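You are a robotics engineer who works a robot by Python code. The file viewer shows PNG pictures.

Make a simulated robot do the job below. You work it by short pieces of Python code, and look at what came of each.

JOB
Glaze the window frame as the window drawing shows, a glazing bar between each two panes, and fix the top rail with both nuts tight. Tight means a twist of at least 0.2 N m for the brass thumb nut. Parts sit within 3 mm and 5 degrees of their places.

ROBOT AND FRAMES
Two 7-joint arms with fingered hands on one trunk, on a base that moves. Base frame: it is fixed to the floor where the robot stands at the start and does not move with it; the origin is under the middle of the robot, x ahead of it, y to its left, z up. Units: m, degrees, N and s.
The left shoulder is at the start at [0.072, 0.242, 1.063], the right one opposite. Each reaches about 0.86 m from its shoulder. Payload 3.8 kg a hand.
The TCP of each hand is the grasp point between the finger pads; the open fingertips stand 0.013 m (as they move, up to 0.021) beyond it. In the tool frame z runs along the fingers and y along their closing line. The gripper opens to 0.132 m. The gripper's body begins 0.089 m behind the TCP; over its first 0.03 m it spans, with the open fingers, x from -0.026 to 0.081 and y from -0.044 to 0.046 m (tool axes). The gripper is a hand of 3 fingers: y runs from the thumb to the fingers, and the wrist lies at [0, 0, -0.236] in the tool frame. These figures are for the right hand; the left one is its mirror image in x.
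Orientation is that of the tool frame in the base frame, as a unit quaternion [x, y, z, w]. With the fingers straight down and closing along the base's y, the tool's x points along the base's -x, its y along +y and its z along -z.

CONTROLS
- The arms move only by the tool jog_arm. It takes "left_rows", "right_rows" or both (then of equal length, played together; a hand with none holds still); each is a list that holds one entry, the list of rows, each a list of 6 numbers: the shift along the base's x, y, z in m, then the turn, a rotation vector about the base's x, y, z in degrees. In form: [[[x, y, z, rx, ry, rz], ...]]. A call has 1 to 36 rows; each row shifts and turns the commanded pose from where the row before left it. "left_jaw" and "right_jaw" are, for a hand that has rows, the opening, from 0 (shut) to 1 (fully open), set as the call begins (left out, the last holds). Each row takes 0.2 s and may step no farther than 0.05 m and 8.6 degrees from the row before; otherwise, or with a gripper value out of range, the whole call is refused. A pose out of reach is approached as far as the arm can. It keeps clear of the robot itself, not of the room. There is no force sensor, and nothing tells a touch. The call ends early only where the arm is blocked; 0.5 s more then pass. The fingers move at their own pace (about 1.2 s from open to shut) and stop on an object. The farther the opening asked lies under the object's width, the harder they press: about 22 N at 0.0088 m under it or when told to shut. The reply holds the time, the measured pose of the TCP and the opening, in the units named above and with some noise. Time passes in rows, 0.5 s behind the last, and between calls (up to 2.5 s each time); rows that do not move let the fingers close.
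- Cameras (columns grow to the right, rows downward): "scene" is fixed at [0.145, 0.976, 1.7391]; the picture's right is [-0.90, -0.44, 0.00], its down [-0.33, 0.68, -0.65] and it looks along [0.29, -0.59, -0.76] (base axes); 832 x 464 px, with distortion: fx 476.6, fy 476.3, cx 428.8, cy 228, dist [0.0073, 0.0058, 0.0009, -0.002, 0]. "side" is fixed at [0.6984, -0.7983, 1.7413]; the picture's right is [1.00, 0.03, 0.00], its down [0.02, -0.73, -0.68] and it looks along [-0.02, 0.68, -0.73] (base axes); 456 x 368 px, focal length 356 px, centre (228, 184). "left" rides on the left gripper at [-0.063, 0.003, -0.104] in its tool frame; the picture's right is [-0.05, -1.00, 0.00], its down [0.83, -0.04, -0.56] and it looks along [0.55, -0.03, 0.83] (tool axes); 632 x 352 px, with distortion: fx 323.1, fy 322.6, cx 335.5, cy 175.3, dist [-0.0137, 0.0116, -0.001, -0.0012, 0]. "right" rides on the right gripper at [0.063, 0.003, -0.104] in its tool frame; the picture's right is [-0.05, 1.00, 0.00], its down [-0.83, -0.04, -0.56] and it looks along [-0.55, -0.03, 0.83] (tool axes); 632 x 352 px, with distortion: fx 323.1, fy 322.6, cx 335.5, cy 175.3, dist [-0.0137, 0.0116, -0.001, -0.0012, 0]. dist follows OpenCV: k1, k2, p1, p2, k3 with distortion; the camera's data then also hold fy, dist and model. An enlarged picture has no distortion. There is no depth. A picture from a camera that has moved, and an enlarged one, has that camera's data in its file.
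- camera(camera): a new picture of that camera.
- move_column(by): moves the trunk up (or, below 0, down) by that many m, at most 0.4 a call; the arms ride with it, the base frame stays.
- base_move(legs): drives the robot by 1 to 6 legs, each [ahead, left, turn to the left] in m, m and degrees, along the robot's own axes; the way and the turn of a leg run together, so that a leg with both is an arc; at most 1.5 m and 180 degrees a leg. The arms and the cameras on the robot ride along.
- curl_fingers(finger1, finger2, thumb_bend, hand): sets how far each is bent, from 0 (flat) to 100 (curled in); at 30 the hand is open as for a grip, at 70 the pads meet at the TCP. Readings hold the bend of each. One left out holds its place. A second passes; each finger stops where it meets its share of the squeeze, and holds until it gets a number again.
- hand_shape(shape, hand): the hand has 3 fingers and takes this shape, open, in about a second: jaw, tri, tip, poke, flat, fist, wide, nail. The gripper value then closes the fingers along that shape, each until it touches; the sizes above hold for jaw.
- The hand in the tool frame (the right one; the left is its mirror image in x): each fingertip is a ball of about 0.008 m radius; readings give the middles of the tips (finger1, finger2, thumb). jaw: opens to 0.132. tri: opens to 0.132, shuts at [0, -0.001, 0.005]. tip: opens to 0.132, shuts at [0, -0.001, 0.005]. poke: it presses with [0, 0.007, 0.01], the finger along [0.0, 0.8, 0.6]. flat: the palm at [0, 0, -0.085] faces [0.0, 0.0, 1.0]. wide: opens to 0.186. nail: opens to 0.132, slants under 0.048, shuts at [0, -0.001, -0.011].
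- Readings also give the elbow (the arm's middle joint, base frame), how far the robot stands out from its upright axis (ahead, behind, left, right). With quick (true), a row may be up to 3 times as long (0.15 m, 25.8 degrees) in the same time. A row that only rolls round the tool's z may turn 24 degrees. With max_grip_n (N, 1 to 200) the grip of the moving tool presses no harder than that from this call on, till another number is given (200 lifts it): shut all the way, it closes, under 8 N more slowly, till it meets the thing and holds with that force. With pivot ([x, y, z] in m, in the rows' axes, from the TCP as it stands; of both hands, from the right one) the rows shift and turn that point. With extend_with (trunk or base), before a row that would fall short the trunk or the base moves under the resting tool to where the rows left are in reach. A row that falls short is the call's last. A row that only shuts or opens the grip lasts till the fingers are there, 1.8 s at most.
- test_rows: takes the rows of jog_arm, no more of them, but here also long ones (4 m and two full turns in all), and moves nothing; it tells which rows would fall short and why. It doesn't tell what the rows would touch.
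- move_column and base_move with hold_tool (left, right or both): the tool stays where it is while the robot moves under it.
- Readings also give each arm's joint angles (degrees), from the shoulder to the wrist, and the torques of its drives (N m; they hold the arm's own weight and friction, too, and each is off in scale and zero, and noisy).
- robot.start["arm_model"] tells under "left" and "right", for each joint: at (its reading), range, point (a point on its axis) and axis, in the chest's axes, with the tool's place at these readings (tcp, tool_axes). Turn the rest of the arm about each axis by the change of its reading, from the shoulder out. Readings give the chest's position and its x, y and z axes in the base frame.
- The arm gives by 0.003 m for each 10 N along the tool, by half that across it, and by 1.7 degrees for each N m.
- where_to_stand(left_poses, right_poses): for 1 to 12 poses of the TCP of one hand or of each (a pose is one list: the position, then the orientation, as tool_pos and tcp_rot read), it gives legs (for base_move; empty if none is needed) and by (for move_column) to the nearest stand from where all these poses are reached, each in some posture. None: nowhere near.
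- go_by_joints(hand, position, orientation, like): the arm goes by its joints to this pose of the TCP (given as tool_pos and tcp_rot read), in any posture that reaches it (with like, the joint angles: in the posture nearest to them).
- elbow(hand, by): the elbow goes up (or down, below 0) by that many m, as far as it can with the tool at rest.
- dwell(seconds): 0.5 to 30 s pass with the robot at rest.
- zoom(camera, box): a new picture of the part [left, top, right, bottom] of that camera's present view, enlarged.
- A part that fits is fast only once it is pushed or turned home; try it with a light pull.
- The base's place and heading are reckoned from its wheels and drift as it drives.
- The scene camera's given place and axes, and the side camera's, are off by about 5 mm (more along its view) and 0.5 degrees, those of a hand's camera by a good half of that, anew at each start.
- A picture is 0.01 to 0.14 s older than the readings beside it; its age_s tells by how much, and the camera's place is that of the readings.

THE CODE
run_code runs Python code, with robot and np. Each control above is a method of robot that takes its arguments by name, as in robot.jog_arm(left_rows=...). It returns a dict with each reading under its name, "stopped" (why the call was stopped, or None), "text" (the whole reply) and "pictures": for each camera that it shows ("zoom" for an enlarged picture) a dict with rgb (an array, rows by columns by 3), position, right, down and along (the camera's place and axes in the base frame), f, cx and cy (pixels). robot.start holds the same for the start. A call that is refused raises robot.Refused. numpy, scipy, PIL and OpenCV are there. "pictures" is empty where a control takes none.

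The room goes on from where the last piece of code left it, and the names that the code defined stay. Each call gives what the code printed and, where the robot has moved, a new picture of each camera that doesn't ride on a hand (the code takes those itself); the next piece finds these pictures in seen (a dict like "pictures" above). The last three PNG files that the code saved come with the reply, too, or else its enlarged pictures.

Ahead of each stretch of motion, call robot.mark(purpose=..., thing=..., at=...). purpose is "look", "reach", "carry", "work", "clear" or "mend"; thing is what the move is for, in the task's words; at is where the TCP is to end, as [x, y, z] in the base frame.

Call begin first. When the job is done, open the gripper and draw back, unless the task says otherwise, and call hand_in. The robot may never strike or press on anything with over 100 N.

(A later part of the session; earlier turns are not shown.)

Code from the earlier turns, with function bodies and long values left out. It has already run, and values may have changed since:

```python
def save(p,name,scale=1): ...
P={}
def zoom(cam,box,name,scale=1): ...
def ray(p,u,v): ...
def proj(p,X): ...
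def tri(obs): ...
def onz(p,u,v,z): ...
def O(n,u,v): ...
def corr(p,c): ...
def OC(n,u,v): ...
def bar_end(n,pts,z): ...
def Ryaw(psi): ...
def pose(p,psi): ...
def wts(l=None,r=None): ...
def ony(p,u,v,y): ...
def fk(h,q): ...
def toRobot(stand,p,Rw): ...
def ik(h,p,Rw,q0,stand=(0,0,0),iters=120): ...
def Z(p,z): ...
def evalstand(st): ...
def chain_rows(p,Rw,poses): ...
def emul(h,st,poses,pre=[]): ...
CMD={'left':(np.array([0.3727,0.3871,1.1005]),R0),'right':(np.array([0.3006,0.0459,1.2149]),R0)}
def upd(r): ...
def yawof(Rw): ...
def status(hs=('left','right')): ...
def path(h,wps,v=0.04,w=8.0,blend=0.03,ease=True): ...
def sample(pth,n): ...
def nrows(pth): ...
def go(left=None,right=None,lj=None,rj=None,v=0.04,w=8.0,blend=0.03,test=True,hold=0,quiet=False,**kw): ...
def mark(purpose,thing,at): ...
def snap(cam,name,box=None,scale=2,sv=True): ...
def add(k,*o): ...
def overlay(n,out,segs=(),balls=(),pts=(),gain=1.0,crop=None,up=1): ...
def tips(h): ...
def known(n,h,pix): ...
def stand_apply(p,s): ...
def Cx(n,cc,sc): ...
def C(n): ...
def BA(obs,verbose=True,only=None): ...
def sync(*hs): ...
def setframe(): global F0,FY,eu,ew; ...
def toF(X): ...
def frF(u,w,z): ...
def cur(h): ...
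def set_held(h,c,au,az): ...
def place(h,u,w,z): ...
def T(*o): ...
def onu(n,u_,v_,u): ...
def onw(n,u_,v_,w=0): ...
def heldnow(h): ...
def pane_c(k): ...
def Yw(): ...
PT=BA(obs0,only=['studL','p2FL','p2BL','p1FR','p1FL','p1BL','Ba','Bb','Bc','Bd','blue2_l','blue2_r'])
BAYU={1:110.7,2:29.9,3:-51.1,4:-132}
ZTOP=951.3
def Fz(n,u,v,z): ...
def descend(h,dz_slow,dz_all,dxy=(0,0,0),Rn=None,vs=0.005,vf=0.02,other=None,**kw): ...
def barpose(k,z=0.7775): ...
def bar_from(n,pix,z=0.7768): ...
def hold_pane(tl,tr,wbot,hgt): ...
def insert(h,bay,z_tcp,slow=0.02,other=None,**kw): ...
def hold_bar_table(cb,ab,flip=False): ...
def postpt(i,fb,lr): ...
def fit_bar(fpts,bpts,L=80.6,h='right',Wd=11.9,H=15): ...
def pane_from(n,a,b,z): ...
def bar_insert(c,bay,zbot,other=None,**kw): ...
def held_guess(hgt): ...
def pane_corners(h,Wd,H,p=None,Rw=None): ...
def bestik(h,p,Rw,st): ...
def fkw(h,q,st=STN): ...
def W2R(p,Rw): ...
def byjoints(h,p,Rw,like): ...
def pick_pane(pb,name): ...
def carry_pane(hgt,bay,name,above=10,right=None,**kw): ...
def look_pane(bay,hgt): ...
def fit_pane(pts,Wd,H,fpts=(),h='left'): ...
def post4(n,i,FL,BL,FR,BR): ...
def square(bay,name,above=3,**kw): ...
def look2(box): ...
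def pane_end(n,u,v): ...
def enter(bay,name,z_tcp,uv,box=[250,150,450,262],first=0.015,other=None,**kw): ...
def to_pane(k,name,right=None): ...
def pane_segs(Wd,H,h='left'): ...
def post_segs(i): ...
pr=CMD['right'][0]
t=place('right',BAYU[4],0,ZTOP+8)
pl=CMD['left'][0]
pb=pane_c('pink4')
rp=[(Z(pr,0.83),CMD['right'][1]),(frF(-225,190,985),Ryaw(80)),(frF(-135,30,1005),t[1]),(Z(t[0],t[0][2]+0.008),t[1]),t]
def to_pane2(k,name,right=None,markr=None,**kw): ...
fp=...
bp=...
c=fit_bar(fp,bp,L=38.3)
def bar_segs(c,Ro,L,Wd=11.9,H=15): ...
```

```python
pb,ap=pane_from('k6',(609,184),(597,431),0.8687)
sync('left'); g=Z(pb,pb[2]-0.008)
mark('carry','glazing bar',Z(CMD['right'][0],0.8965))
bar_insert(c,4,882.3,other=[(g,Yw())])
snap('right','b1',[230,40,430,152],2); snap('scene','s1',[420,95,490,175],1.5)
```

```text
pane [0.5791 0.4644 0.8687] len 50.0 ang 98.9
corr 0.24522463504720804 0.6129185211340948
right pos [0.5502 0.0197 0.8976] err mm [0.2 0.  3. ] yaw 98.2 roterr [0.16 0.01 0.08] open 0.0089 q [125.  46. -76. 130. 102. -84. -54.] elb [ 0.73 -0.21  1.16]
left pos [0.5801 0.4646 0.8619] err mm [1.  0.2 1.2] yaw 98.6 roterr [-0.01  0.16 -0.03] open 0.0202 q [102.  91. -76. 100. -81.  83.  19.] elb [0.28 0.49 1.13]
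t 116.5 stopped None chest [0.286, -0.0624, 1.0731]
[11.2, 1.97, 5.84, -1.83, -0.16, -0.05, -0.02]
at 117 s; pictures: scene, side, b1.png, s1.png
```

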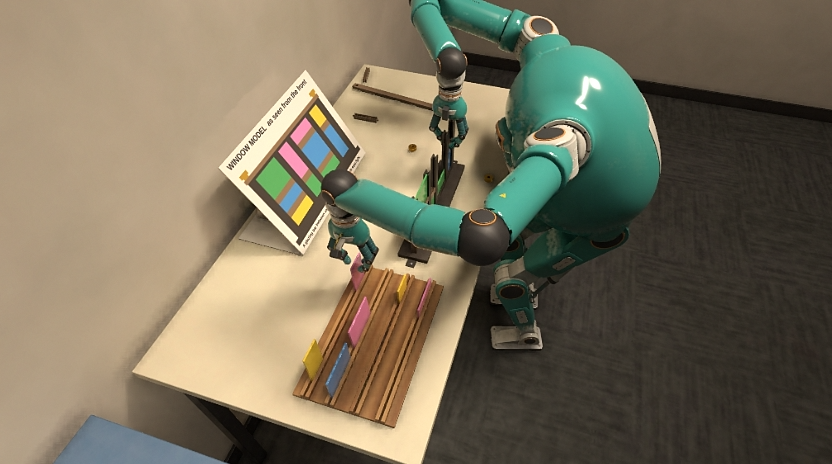

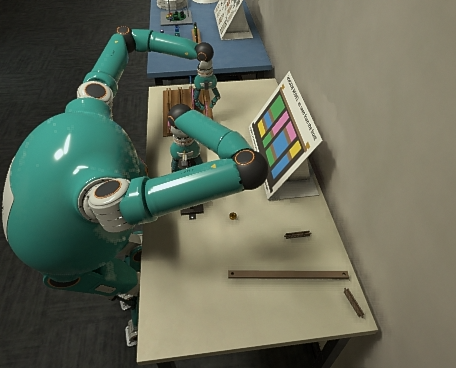

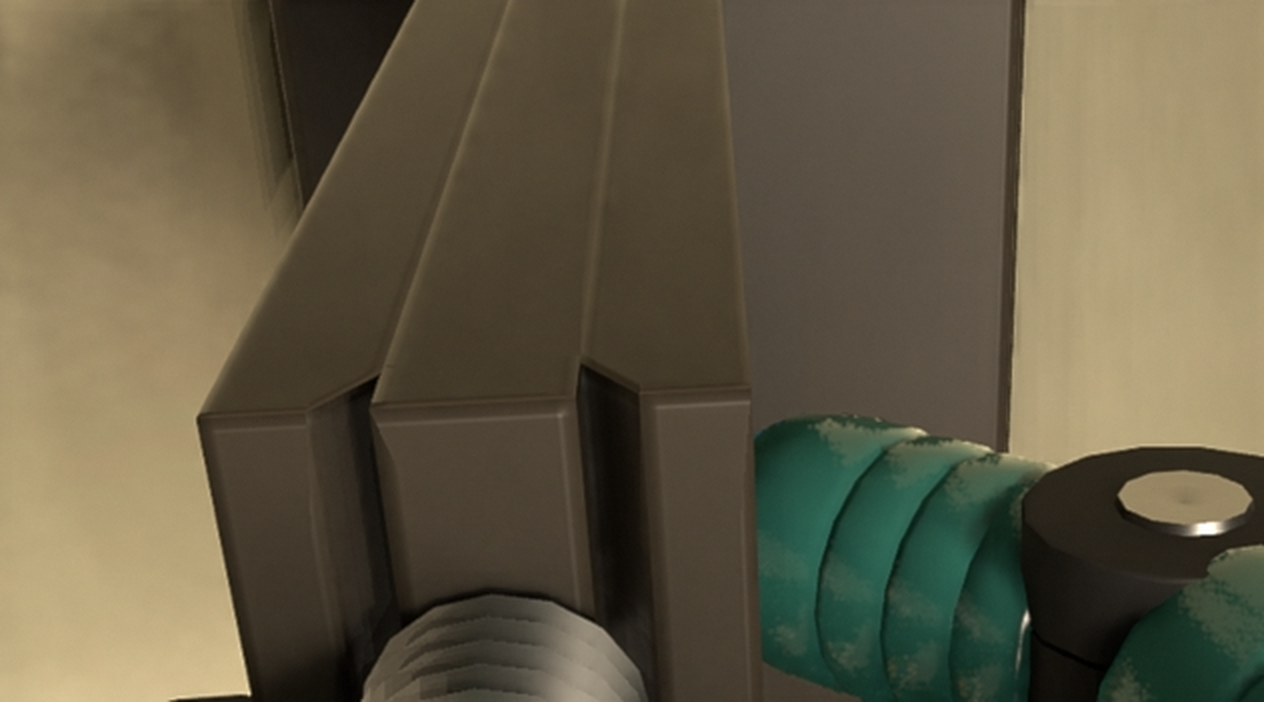

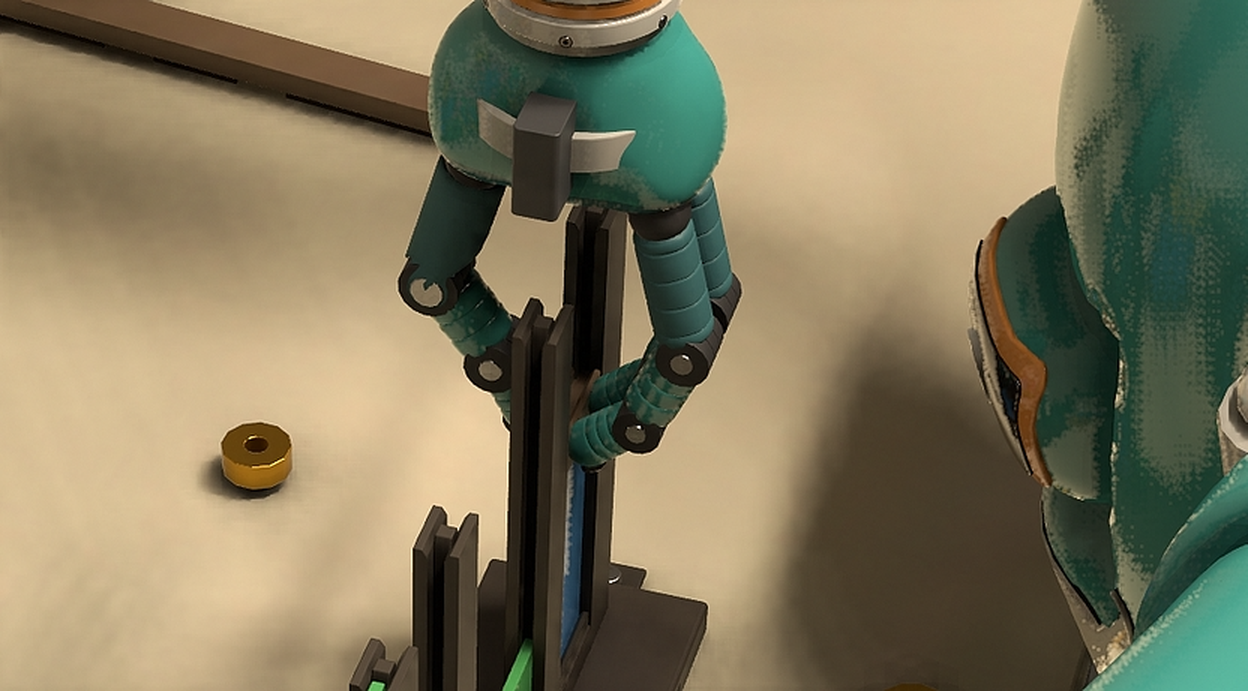

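```python
sync('right'); mark('clear','glazing bar',CMD['right'][0])
go(left=[],right=[],lj=0,rj=0.22,max_grip_n=14)
snap('scene','s1',[420,95,490,175],1.5)
Q=np.array([PT['L2'+k] for k in 'abcd']); print(Q, Q.mean(0))
```

```text
left pos [0.58   0.4647 0.8614] err mm [0.9 0.3 0.7] yaw 98.6 roterr [-0.02  0.32 -0.03] open 0.0 q [102.  91. -76. 100. -81.  83.  19.] elb [0.28 0.49 1.13]
right pos [0.5502 0.02   0.8977] err mm [0.  0.3 0.1] yaw 98.2 roterr [0.16 0.01 0.08] open 0.0286 q [125.  46. -76. 130. 102. -84. -54.] elb [ 0.73 -0.21  1.16]
t 118.0 stopped None chest [0.286, -0.0622, 1.0731]
[[ 0.9527 -0.1061  0.7772]
 [ 0.8733 -0.1191  0.7769]
 [ 0.9536 -0.1165  0.7769]
 [ 0.8745 -0.1294  0.7772]] [ 0.9136 -0.1178  0.7771]
at 118 s; pictures: scene, side, s1.png
```

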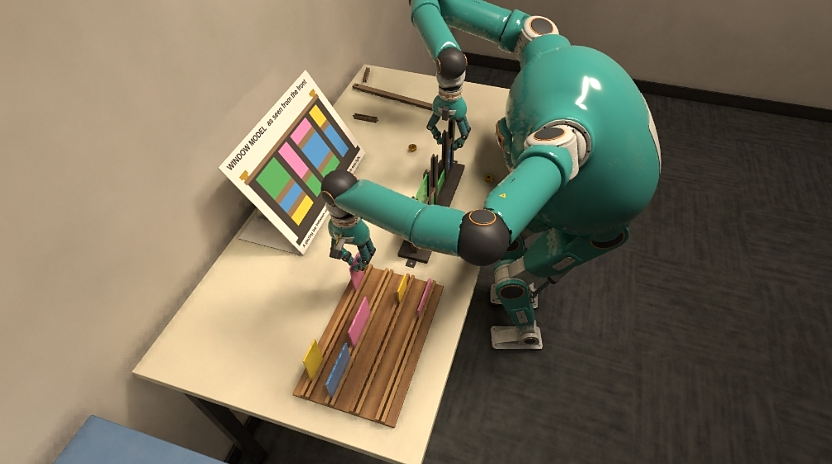

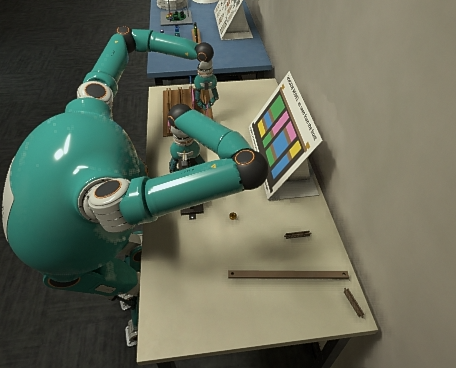

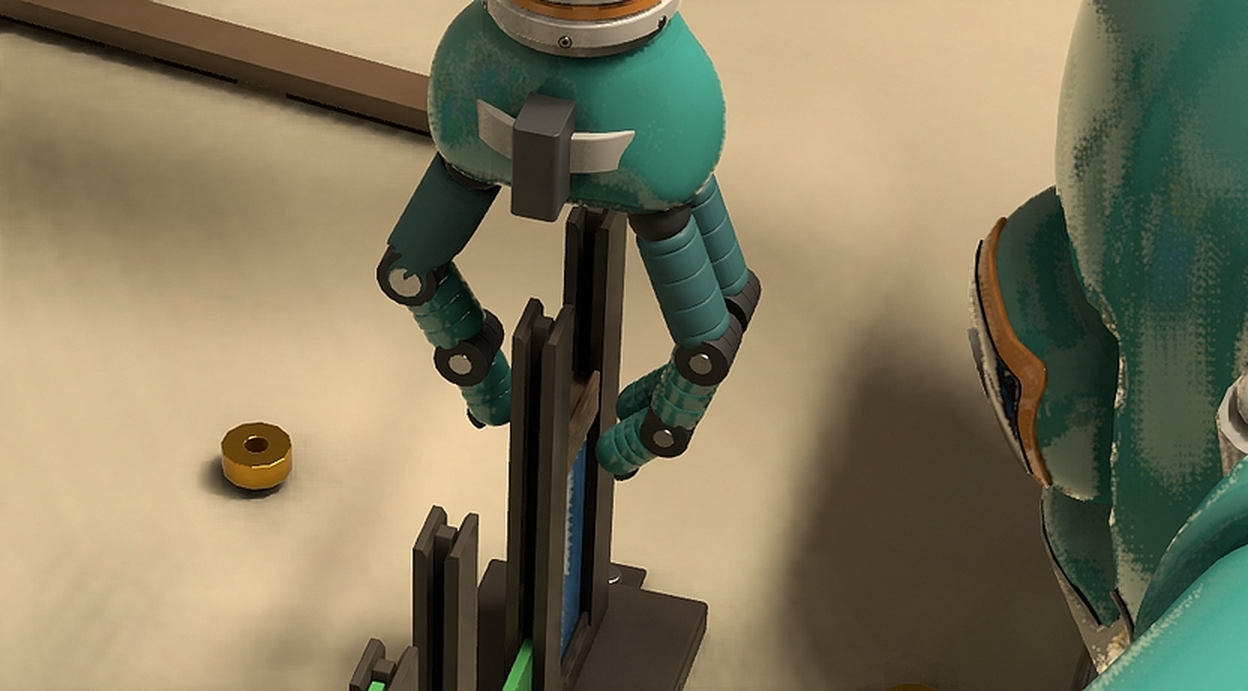

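```python
pr=CMD['right'][0]; L2=Q.mean(0)
rp=[(Z(pr,1.0),CMD['right'][1]),(frF(-200,110,1005),Ryaw(80)),(Z(L2,0.87),Ryaw(12)),(Z(L2,0.806),Ryaw(9))]
carry_pane(100,2,'pink pane',right=rp)
snap('right','k1',[170,0,520,280],2)
uv=proj(C('sf'),np.array([frF(30,0,951),frF(30,0,1060)])); print(uv)
```

```text
left pos [0.5267 0.1794 1.0542] err mm [ 0.9 -0.5  0.9] yaw 98.7 roterr [ 0.03 -0.    0.05] open 0.0 q [133.  71. -64. 121. -54. 102.  73.] elb [0.38 0.43 1.22]
right pos [ 0.913  -0.1172  0.806 ] err mm [-0.5  0.6 -0. ] yaw 9.2 roterr [0.   0.   0.16] open 0.0286 q [107.  67. -85.  80.  97. -78. -41.] elb [ 0.73 -0.34  1.1 ]
t 121.9 stopped None chest [0.2854, -0.0621, 1.0733]
[[184.7633 131.7507]
 [181.8401 105.5193]]
at 122 s; pictures: scene, side, k1.png
```

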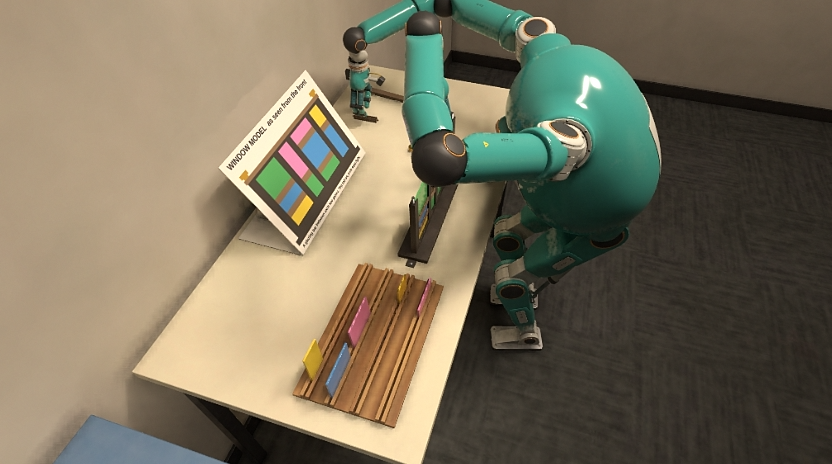

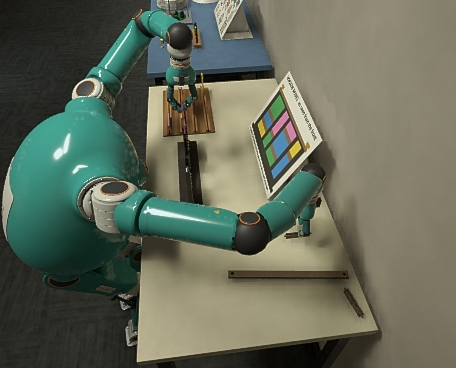

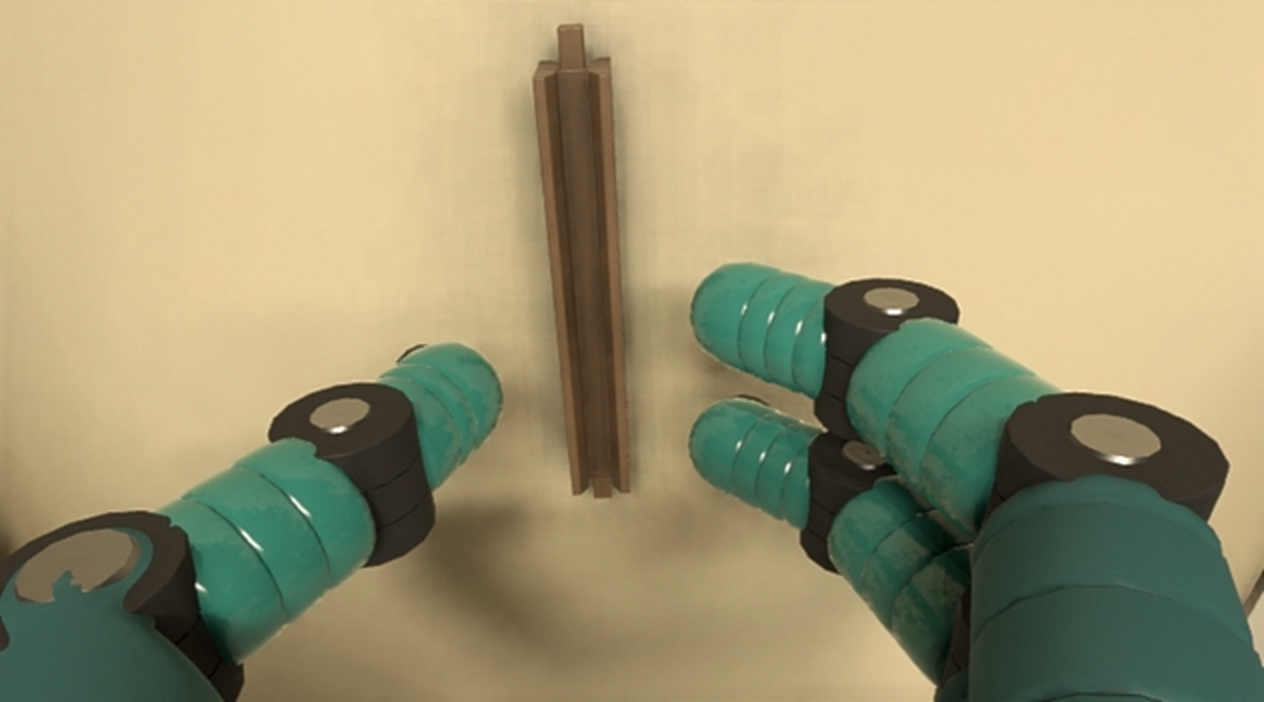

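```python
look2([150,88,220,158])
```

```text
at 122 s; pictures: j4.png, j5.png, j3.png
```

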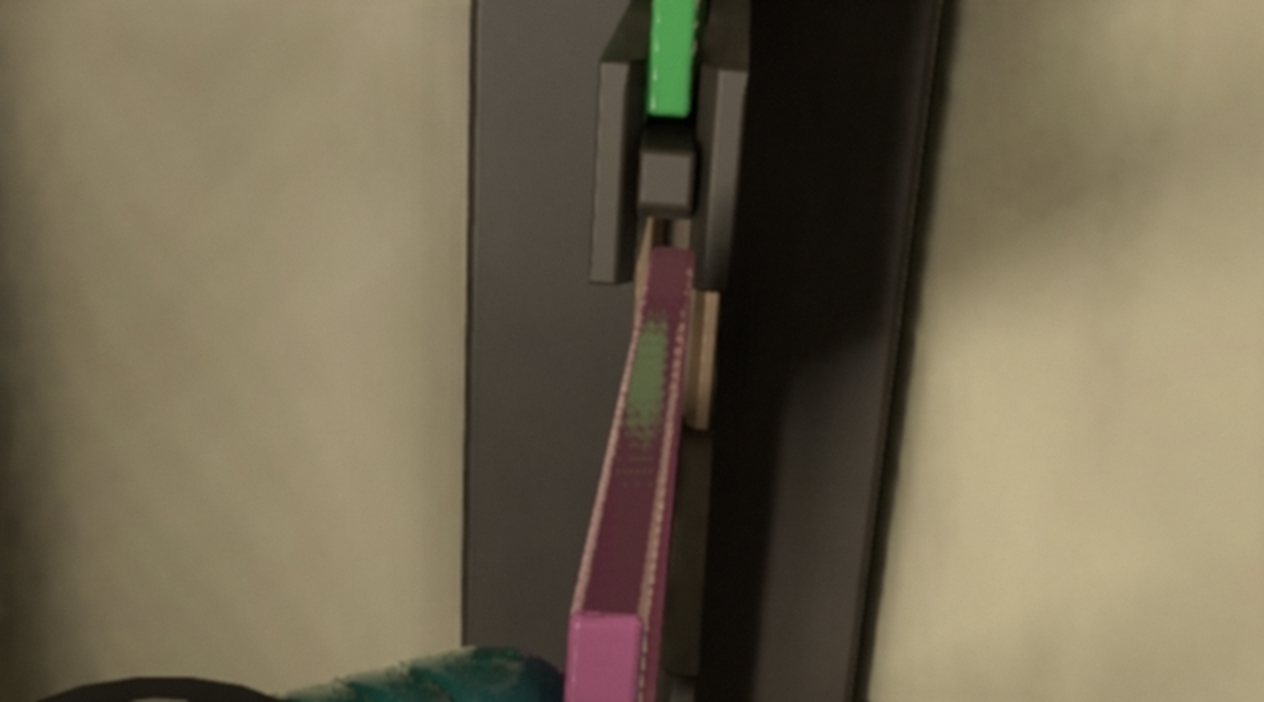

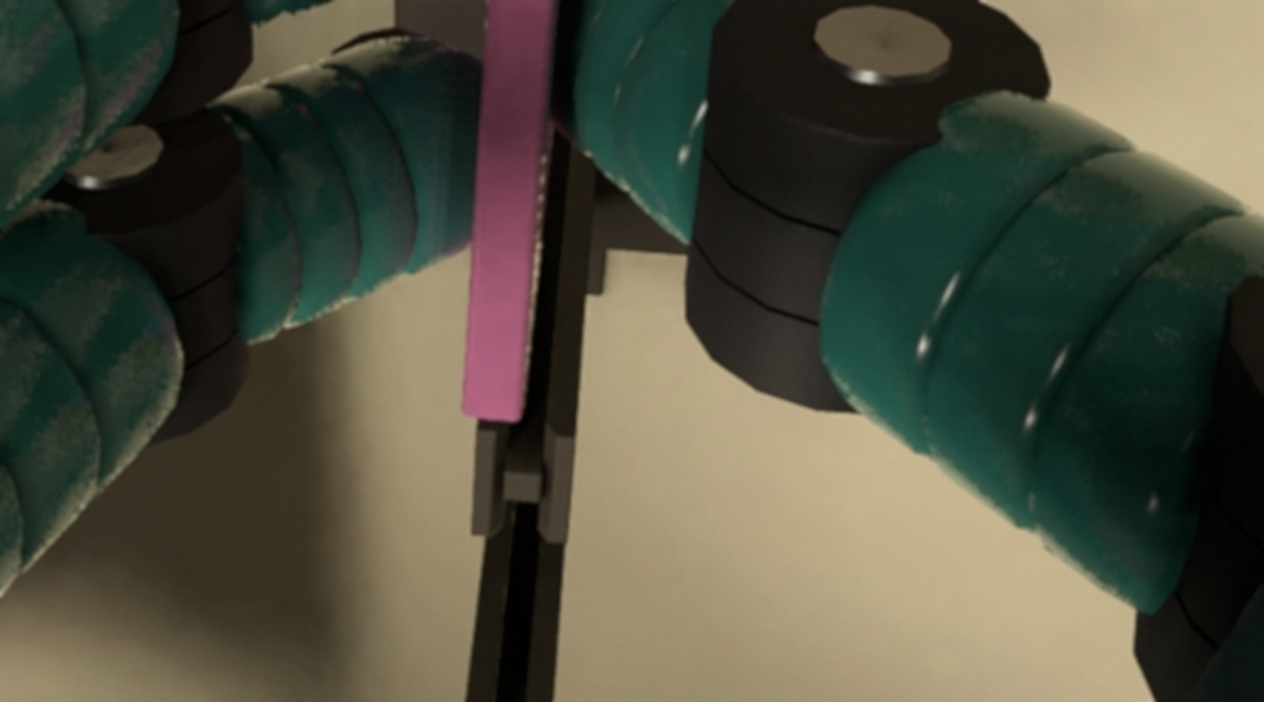

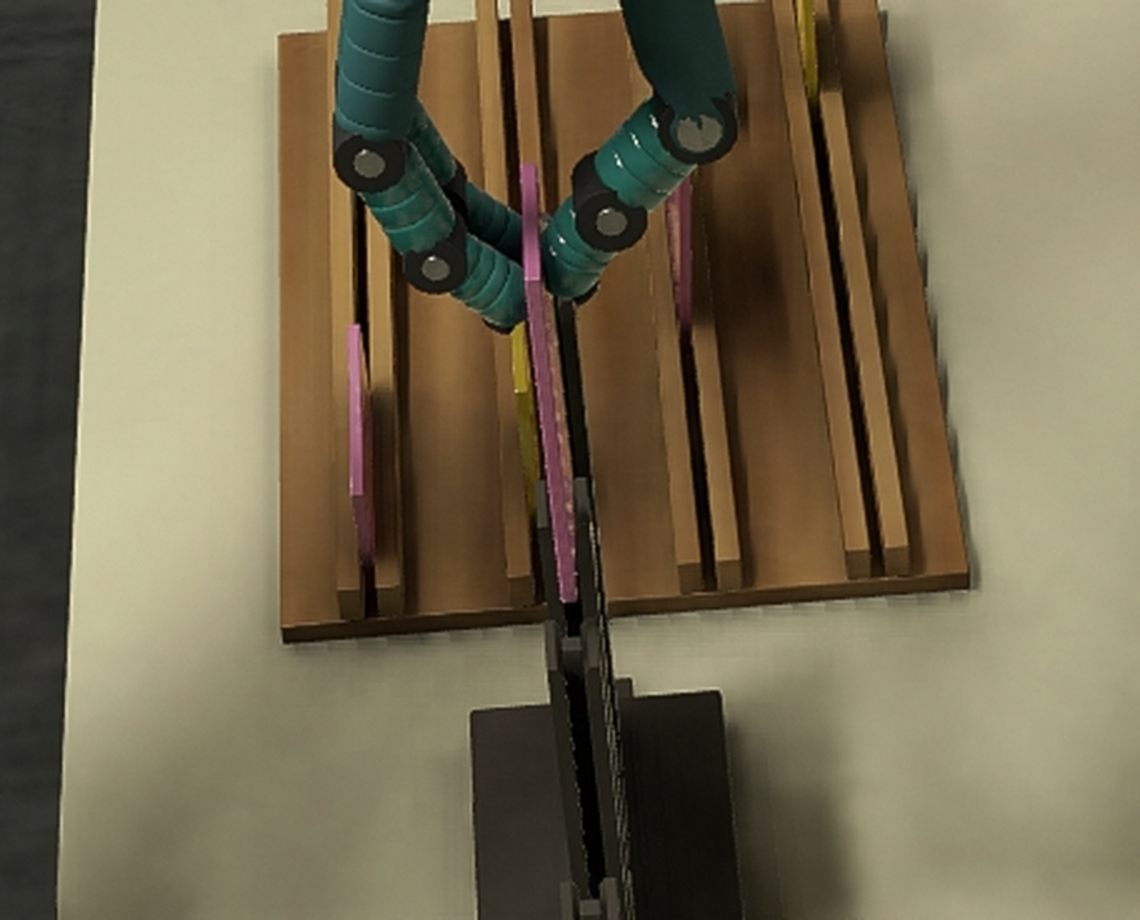

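```python
c=fit_pane([('j4',673,248,(1,0)),('j4',606,613,(1,1)),('j5',491,419,(-1,1)),('j3',529,165,(1,1)),('j3',533,279,(-1,1)),('j3',569,601,(-1,0))],50,100,post4('j4',2,(601,62),(748,70),(589,282),(727,292))+post4('j5',4,None,None,(472,534),(566,542)))
cb,ab=bar_from('k1',[(533,77),(611,72),(572,494),(630,491)],0.7765)
```

```text
cam shift [ 0.1  0.6 -0.4] rms 0.53 bottom centre [ 30.46   0.9  961.83] +-u 0.19 rot(w,u,z) [-0.45 -0.07 -0.89] in tool [-1.2 -5.7 92.2]
bar [ 0.9126 -0.119   0.7765] ang 9.1 len 79.5 wid 11.9
at 122 s; pictures: none, as the robot has not moved
```

```python
sync('right')
square(2,'pink pane',right=[(Z(cb,0.777),Ryaw(ab))])
mark('reach','glazing bar',Z(cb,0.777)); go(right=[],rj=0,max_grip_n=14)
snap('right','k1',[170,0,520,280],2,sv=False)
look2([150,88,220,158])
```

```text
left pos [0.5271 0.1784 1.0485] err mm [1.  0.4 1.8] yaw 99.7 roterr [0.07 0.06 0.06] open 0.0 q [132.  71. -65. 122. -54. 102.  74.] elb [0.39 0.43 1.22]
right pos [ 0.9123 -0.1183  0.7766] err mm [-0.3  0.7 -0.4] yaw 9.2 roterr [ 0.12 -0.11  0.06] open 0.0286 q [104.  66. -85.  79.  96. -75. -41.] elb [ 0.73 -0.35  1.09]
t 123.2 stopped None chest [0.2853, -0.0622, 1.0733]
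right pos [ 0.9124 -0.1181  0.7766] err mm [-0.2  0.9 -0.4] yaw 9.2 roterr [ 0.12 -0.11  0.06] open 0.0077 q [104.  66. -85.  79.  96. -75. -41.] elb [ 0.73 -0.35  1.09]
t 124.5 stopped None chest [0.2854, -0.0622, 1.0732]
at 124 s; pictures: scene, side, j4.png, j5.png, j3.png
```

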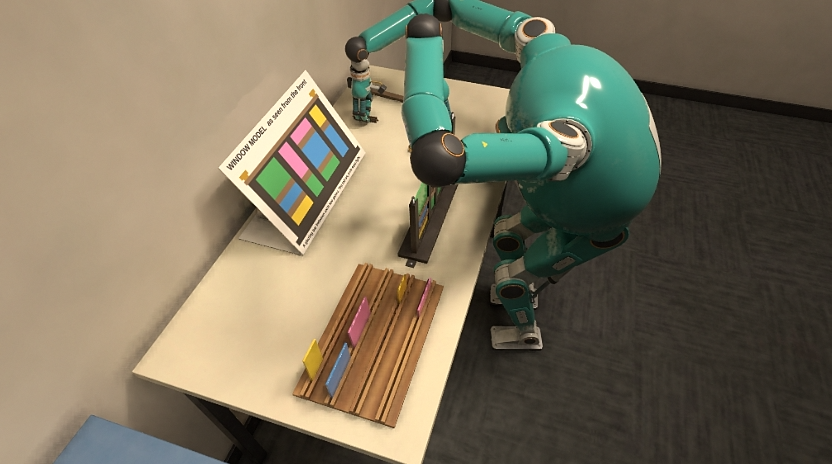

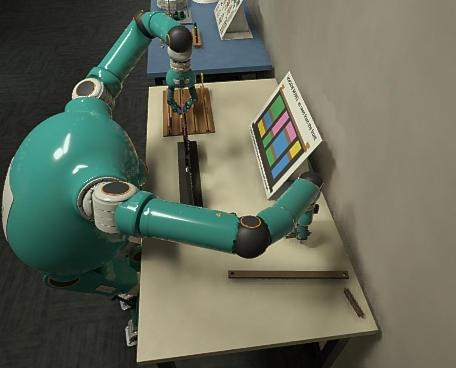

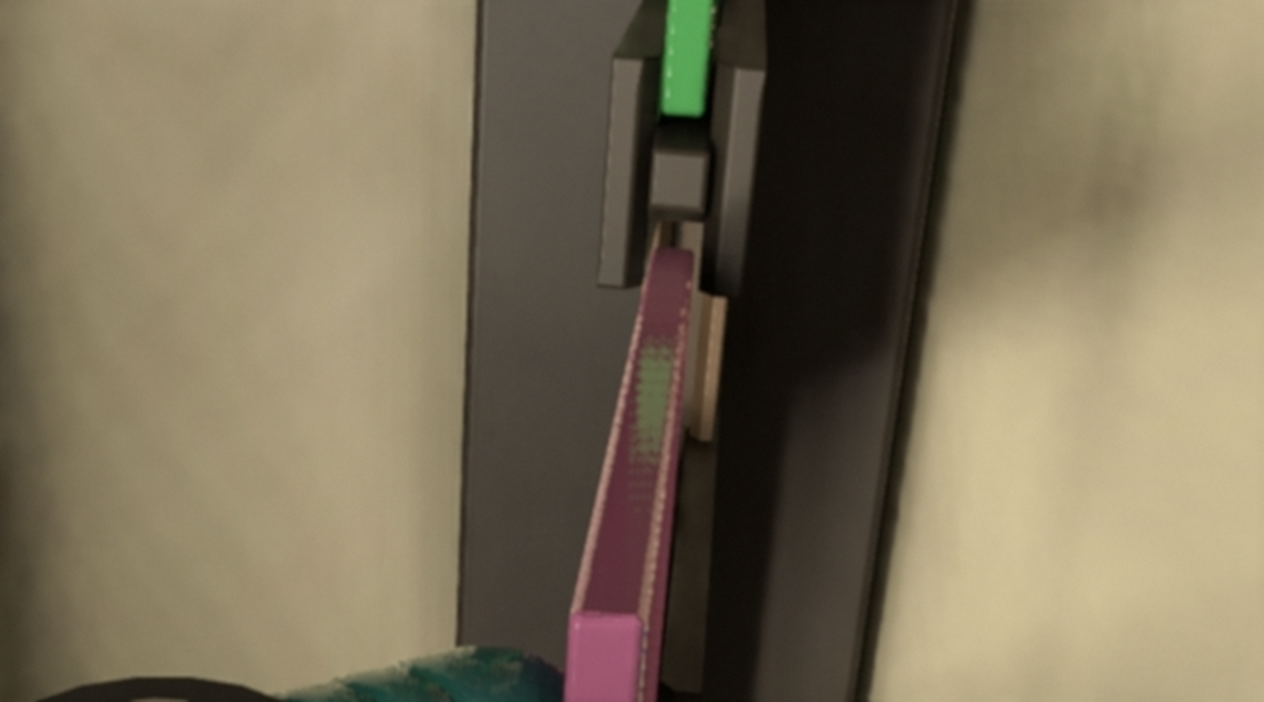

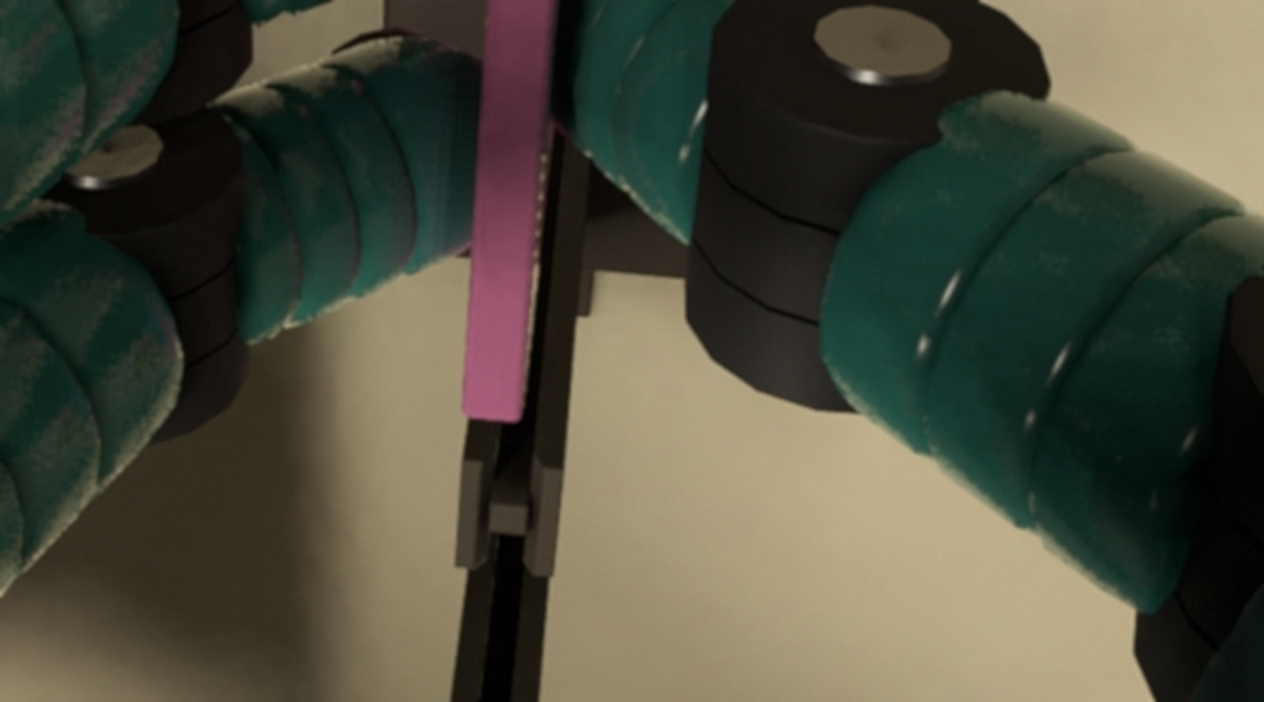

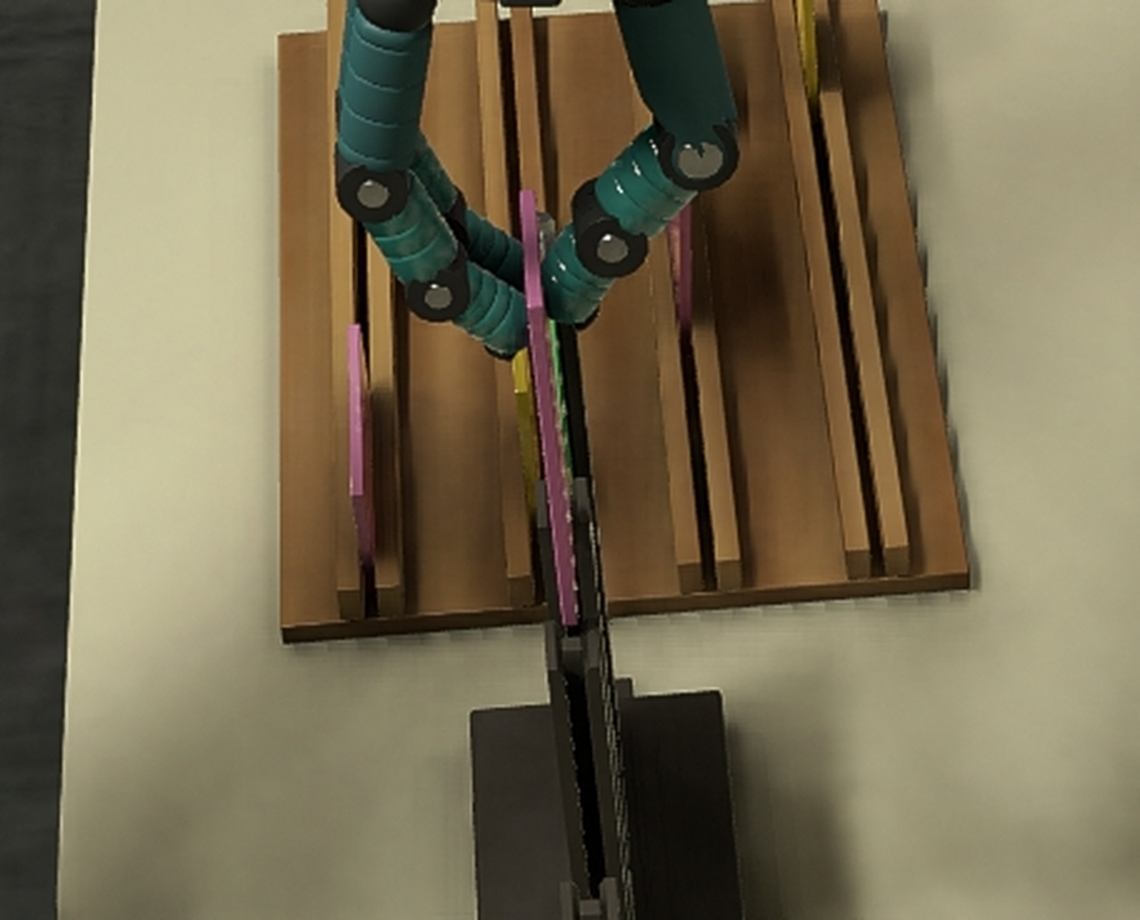

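```python
c=fit_pane([('j4',673,249,(1,0)),('j4',606,613,(1,1)),('j5',491,420,(-1,1)),('j3',528,191,(1,1)),('j3',535,305,(-1,1)),('j3',570,625,(-1,0))],50,100,post4('j4',2,(614,58),(766,69),(597,286),(740,297))+post4('j5',4,None,None,(455,567),(553,576)))
f=toF(c)
if abs(f[0]-BAYU[2])<1.5 and abs(f[1])<1.5:
    ok=enter(2,'pink pane',0.9685,(491,420))
    snap('left','j6',[220,0,450,250],2); save(P['k1'],'k1.png',2)
```

```text
cam shift [ 1. -0. -1.] rms 0.62 bottom centre [ 29.32   0.06 955.  ] +-u 0.18 rot(w,u,z) [-0.32  0.07  0.07] in tool [-0.3 -4.9 93.4]
corr [ 0.052  -0.1683 -0.0067]
left pos [0.5234 0.1787 1.0313] err mm [-3.5  0.3 -2.2] yaw 99.7 roterr [-0.33  0.02  0.07] open 0.0 q [130.  71. -65. 124. -56. 100.  75.] elb [0.38 0.43 1.21]
t 125.8 stopped None chest [0.2854, -0.0623, 1.0732]
[11.14, 3.32, 5.18, -1.84, 0.0, -0.09, -0.29]
pane end 422 422
left pos [0.5248 0.1776 0.9665] err mm [-2.1 -0.8 -2. ] yaw 99.7 roterr [-0.33  0.02  0.07] open 0.0 q [123.  71. -68. 130. -64.  94.  77.] elb [0.39 0.44 1.18]
t 127.2 stopped None chest [0.2854, -0.0623, 1.0733]
at 127 s; pictures: scene, side, j5.png, j6.png, k1.png
```

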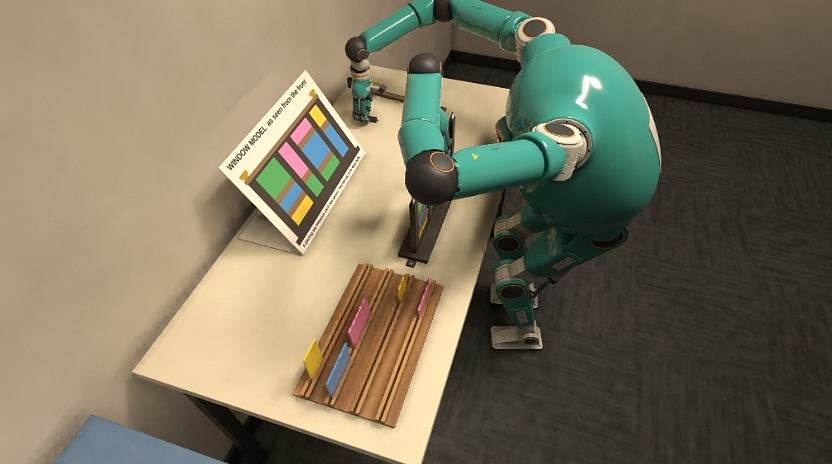

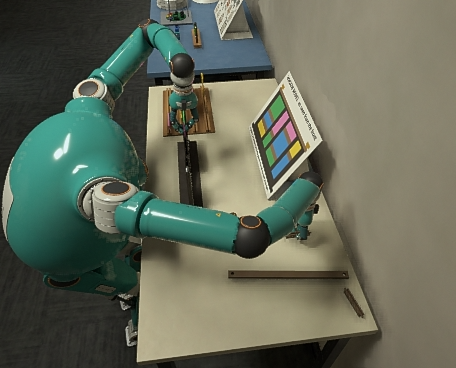

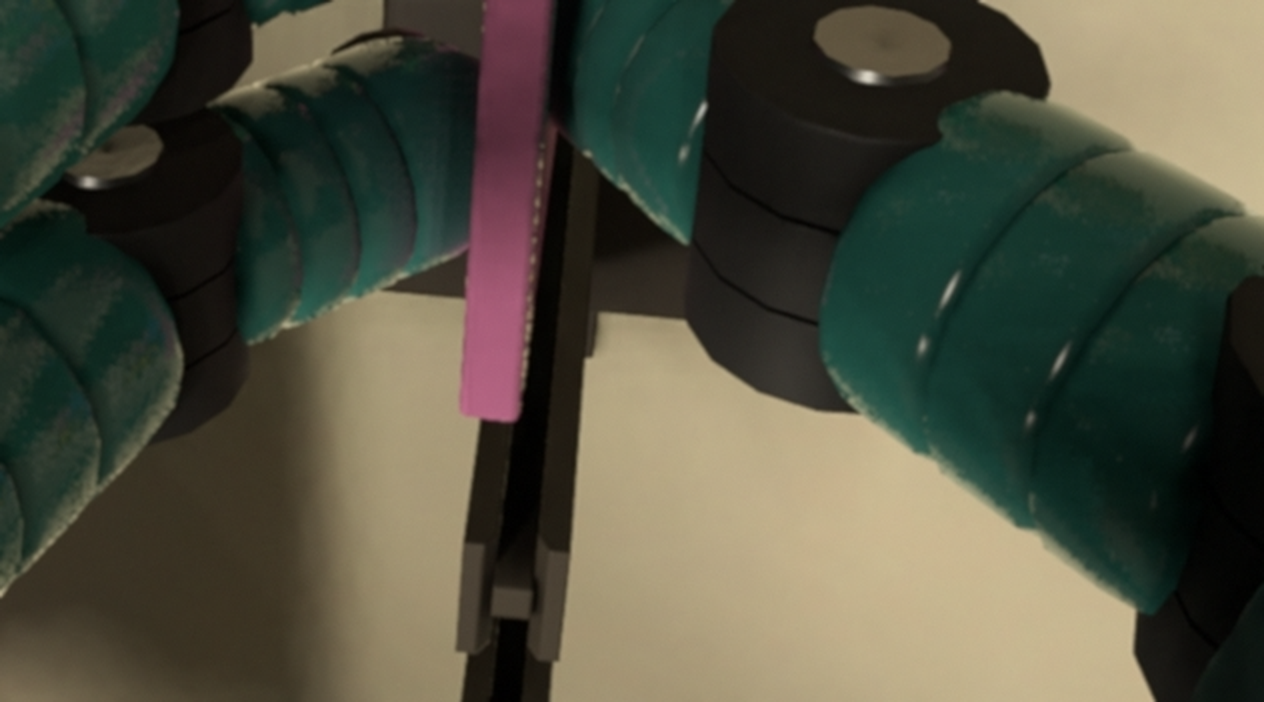

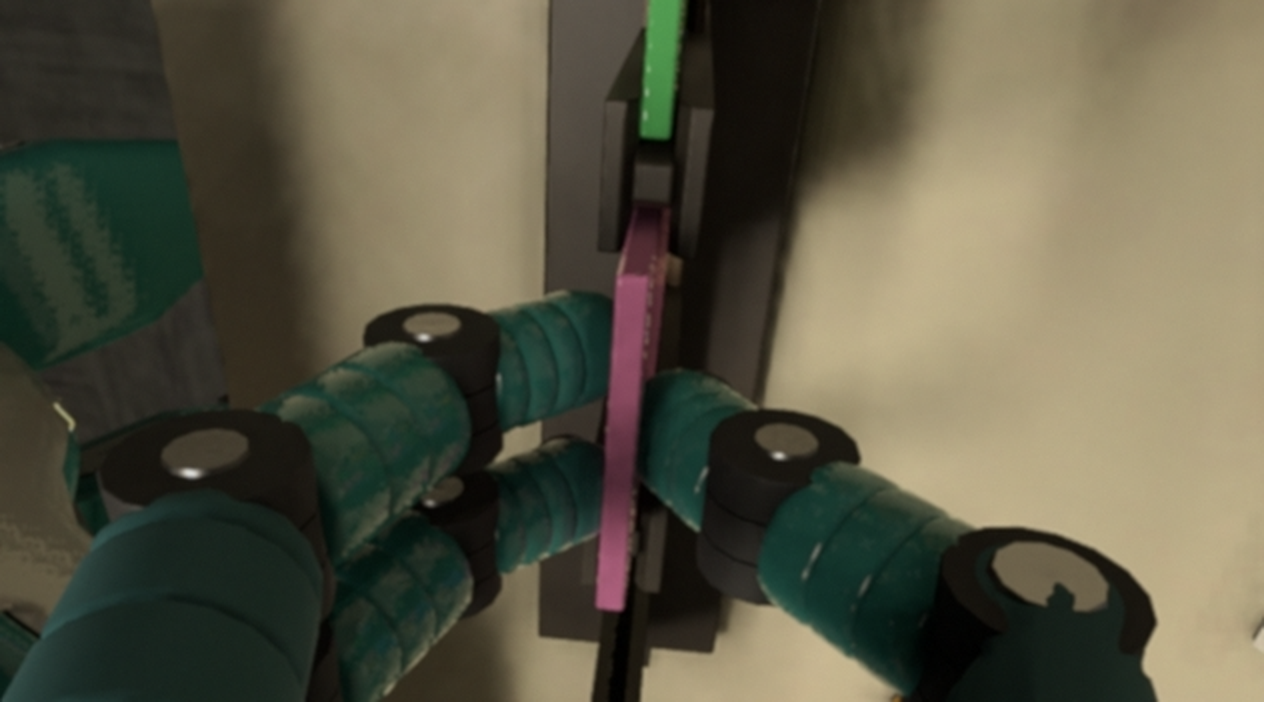

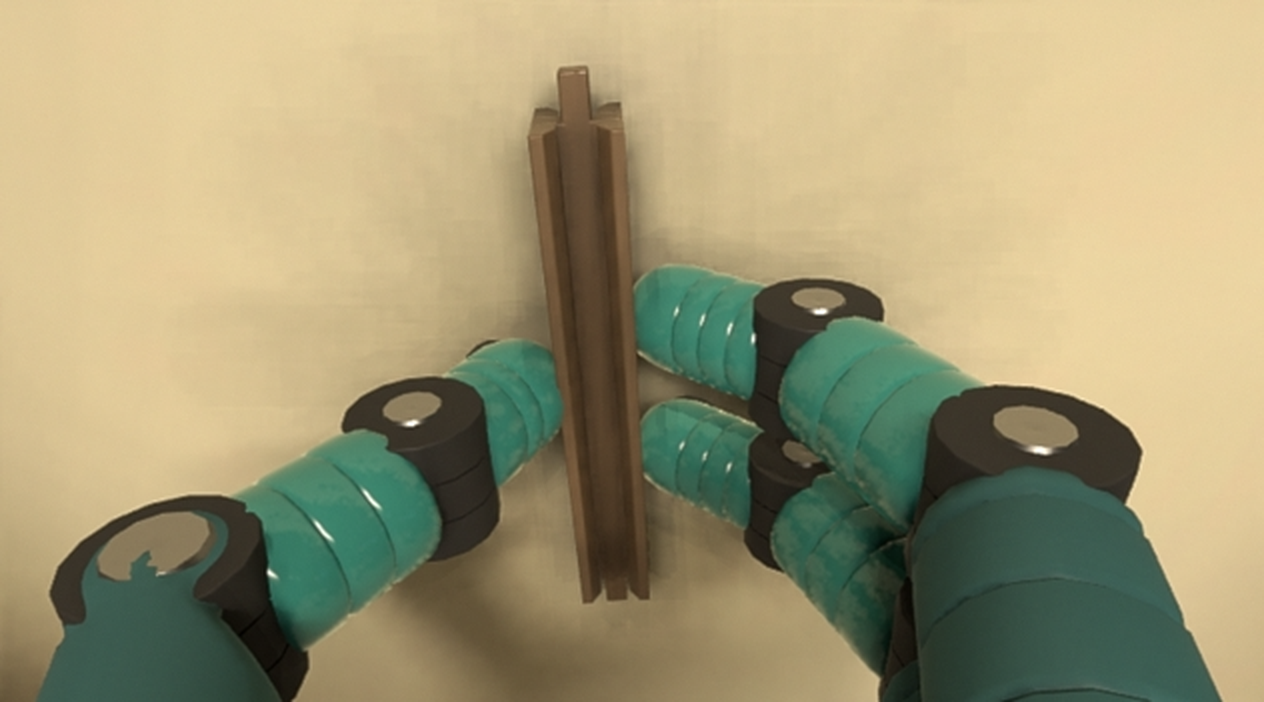

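```python
sync('left'); mark('clear','pink pane',CMD['left'][0]); go(left=[],lj=0.16,hold=1)
snap('left','j6',[220,0,450,250],2)
cb,ab=bar_from('k1',[(528,137),(625,130),(583,603),(650,599)],0.776); hold_bar_table(cb,ab)
t=place('right',BAYU[3],0,ZTOP+8); print(t[0],yawof(t[1]))
```

```text
left pos [0.5248 0.1778 0.9664] err mm [ 0.   0.2 -0.1] yaw 99.7 roterr [-0.33  0.02  0.07] open 0.02 q [123.  71. -68. 130. -64.  94.  77.] elb [0.39 0.44 1.18]
t 128.4 stopped None chest [0.2854, -0.0622, 1.0732]
bar [ 0.9146 -0.1166  0.776 ] ang 10.3 len 80.5 wid 12.0
held: at [-321.8  339.8  761. ] rot(w,u,z) [  0.     0.   -88.41] in tool mm [-2.5  1.3 15.4]
[0.5395 0.0976 0.9747] 97.57661957393984
at 128 s; pictures: scene, side, j6.png
```

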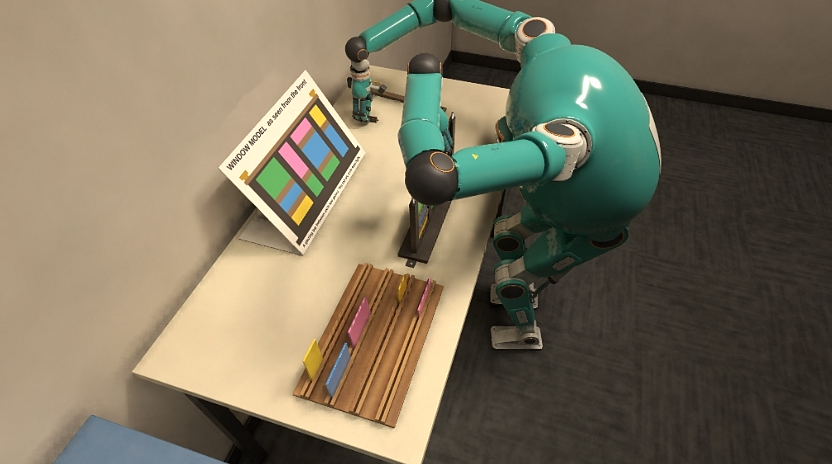

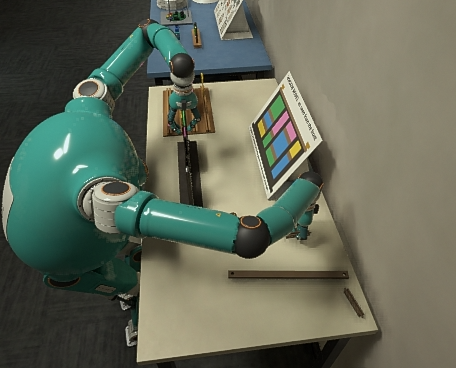

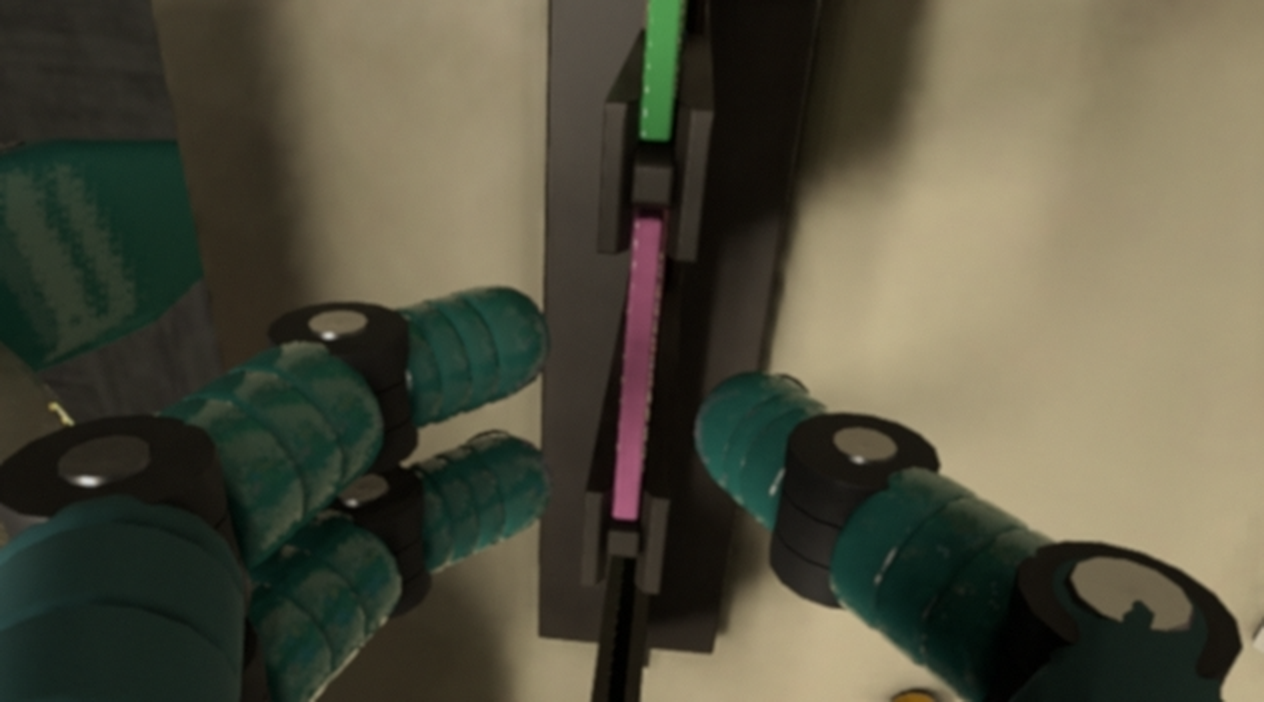

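```python
pr=CMD['right'][0]
rp=[(Z(pr,0.83),CMD['right'][1]),(frF(-225,190,985),Ryaw(60)),(frF(-70,35,1008),t[1]),(Z(t[0],t[0][2]+0.008),t[1]),t]
to_pane2('blue3','blue pane',right=rp,markr=('carry','glazing bar',t[0]))
save(P['k6'],'k6.png',2)
snap('right','b1',[240,0,420,100],2); snap('right','b2',[250,190,430,290],2)
```

```text
left pos [0.4913 0.6839 0.8746] err mm [ 2.1 -0.9 -0.9] yaw 98.6 roterr [ 0.07  0.09 -0.03] open 0.0207 q [ 97.  94. -78.  58. -75.  86. -26.] elb [0.26 0.49 1.13]
right pos [0.5386 0.0985 0.9728] err mm [-0.9  0.9 -1.9] yaw 97.7 roterr [ 0.17 -0.1   0.16] open 0.0076 q [134.  35. -71. 111. 111. -90. -59.] elb [ 0.7  -0.15  1.2 ]
t 132.0 stopped None chest [0.2851, -0.0624, 1.0737]
at 132 s; pictures: scene, side, k6.png, b1.png, b2.png
```

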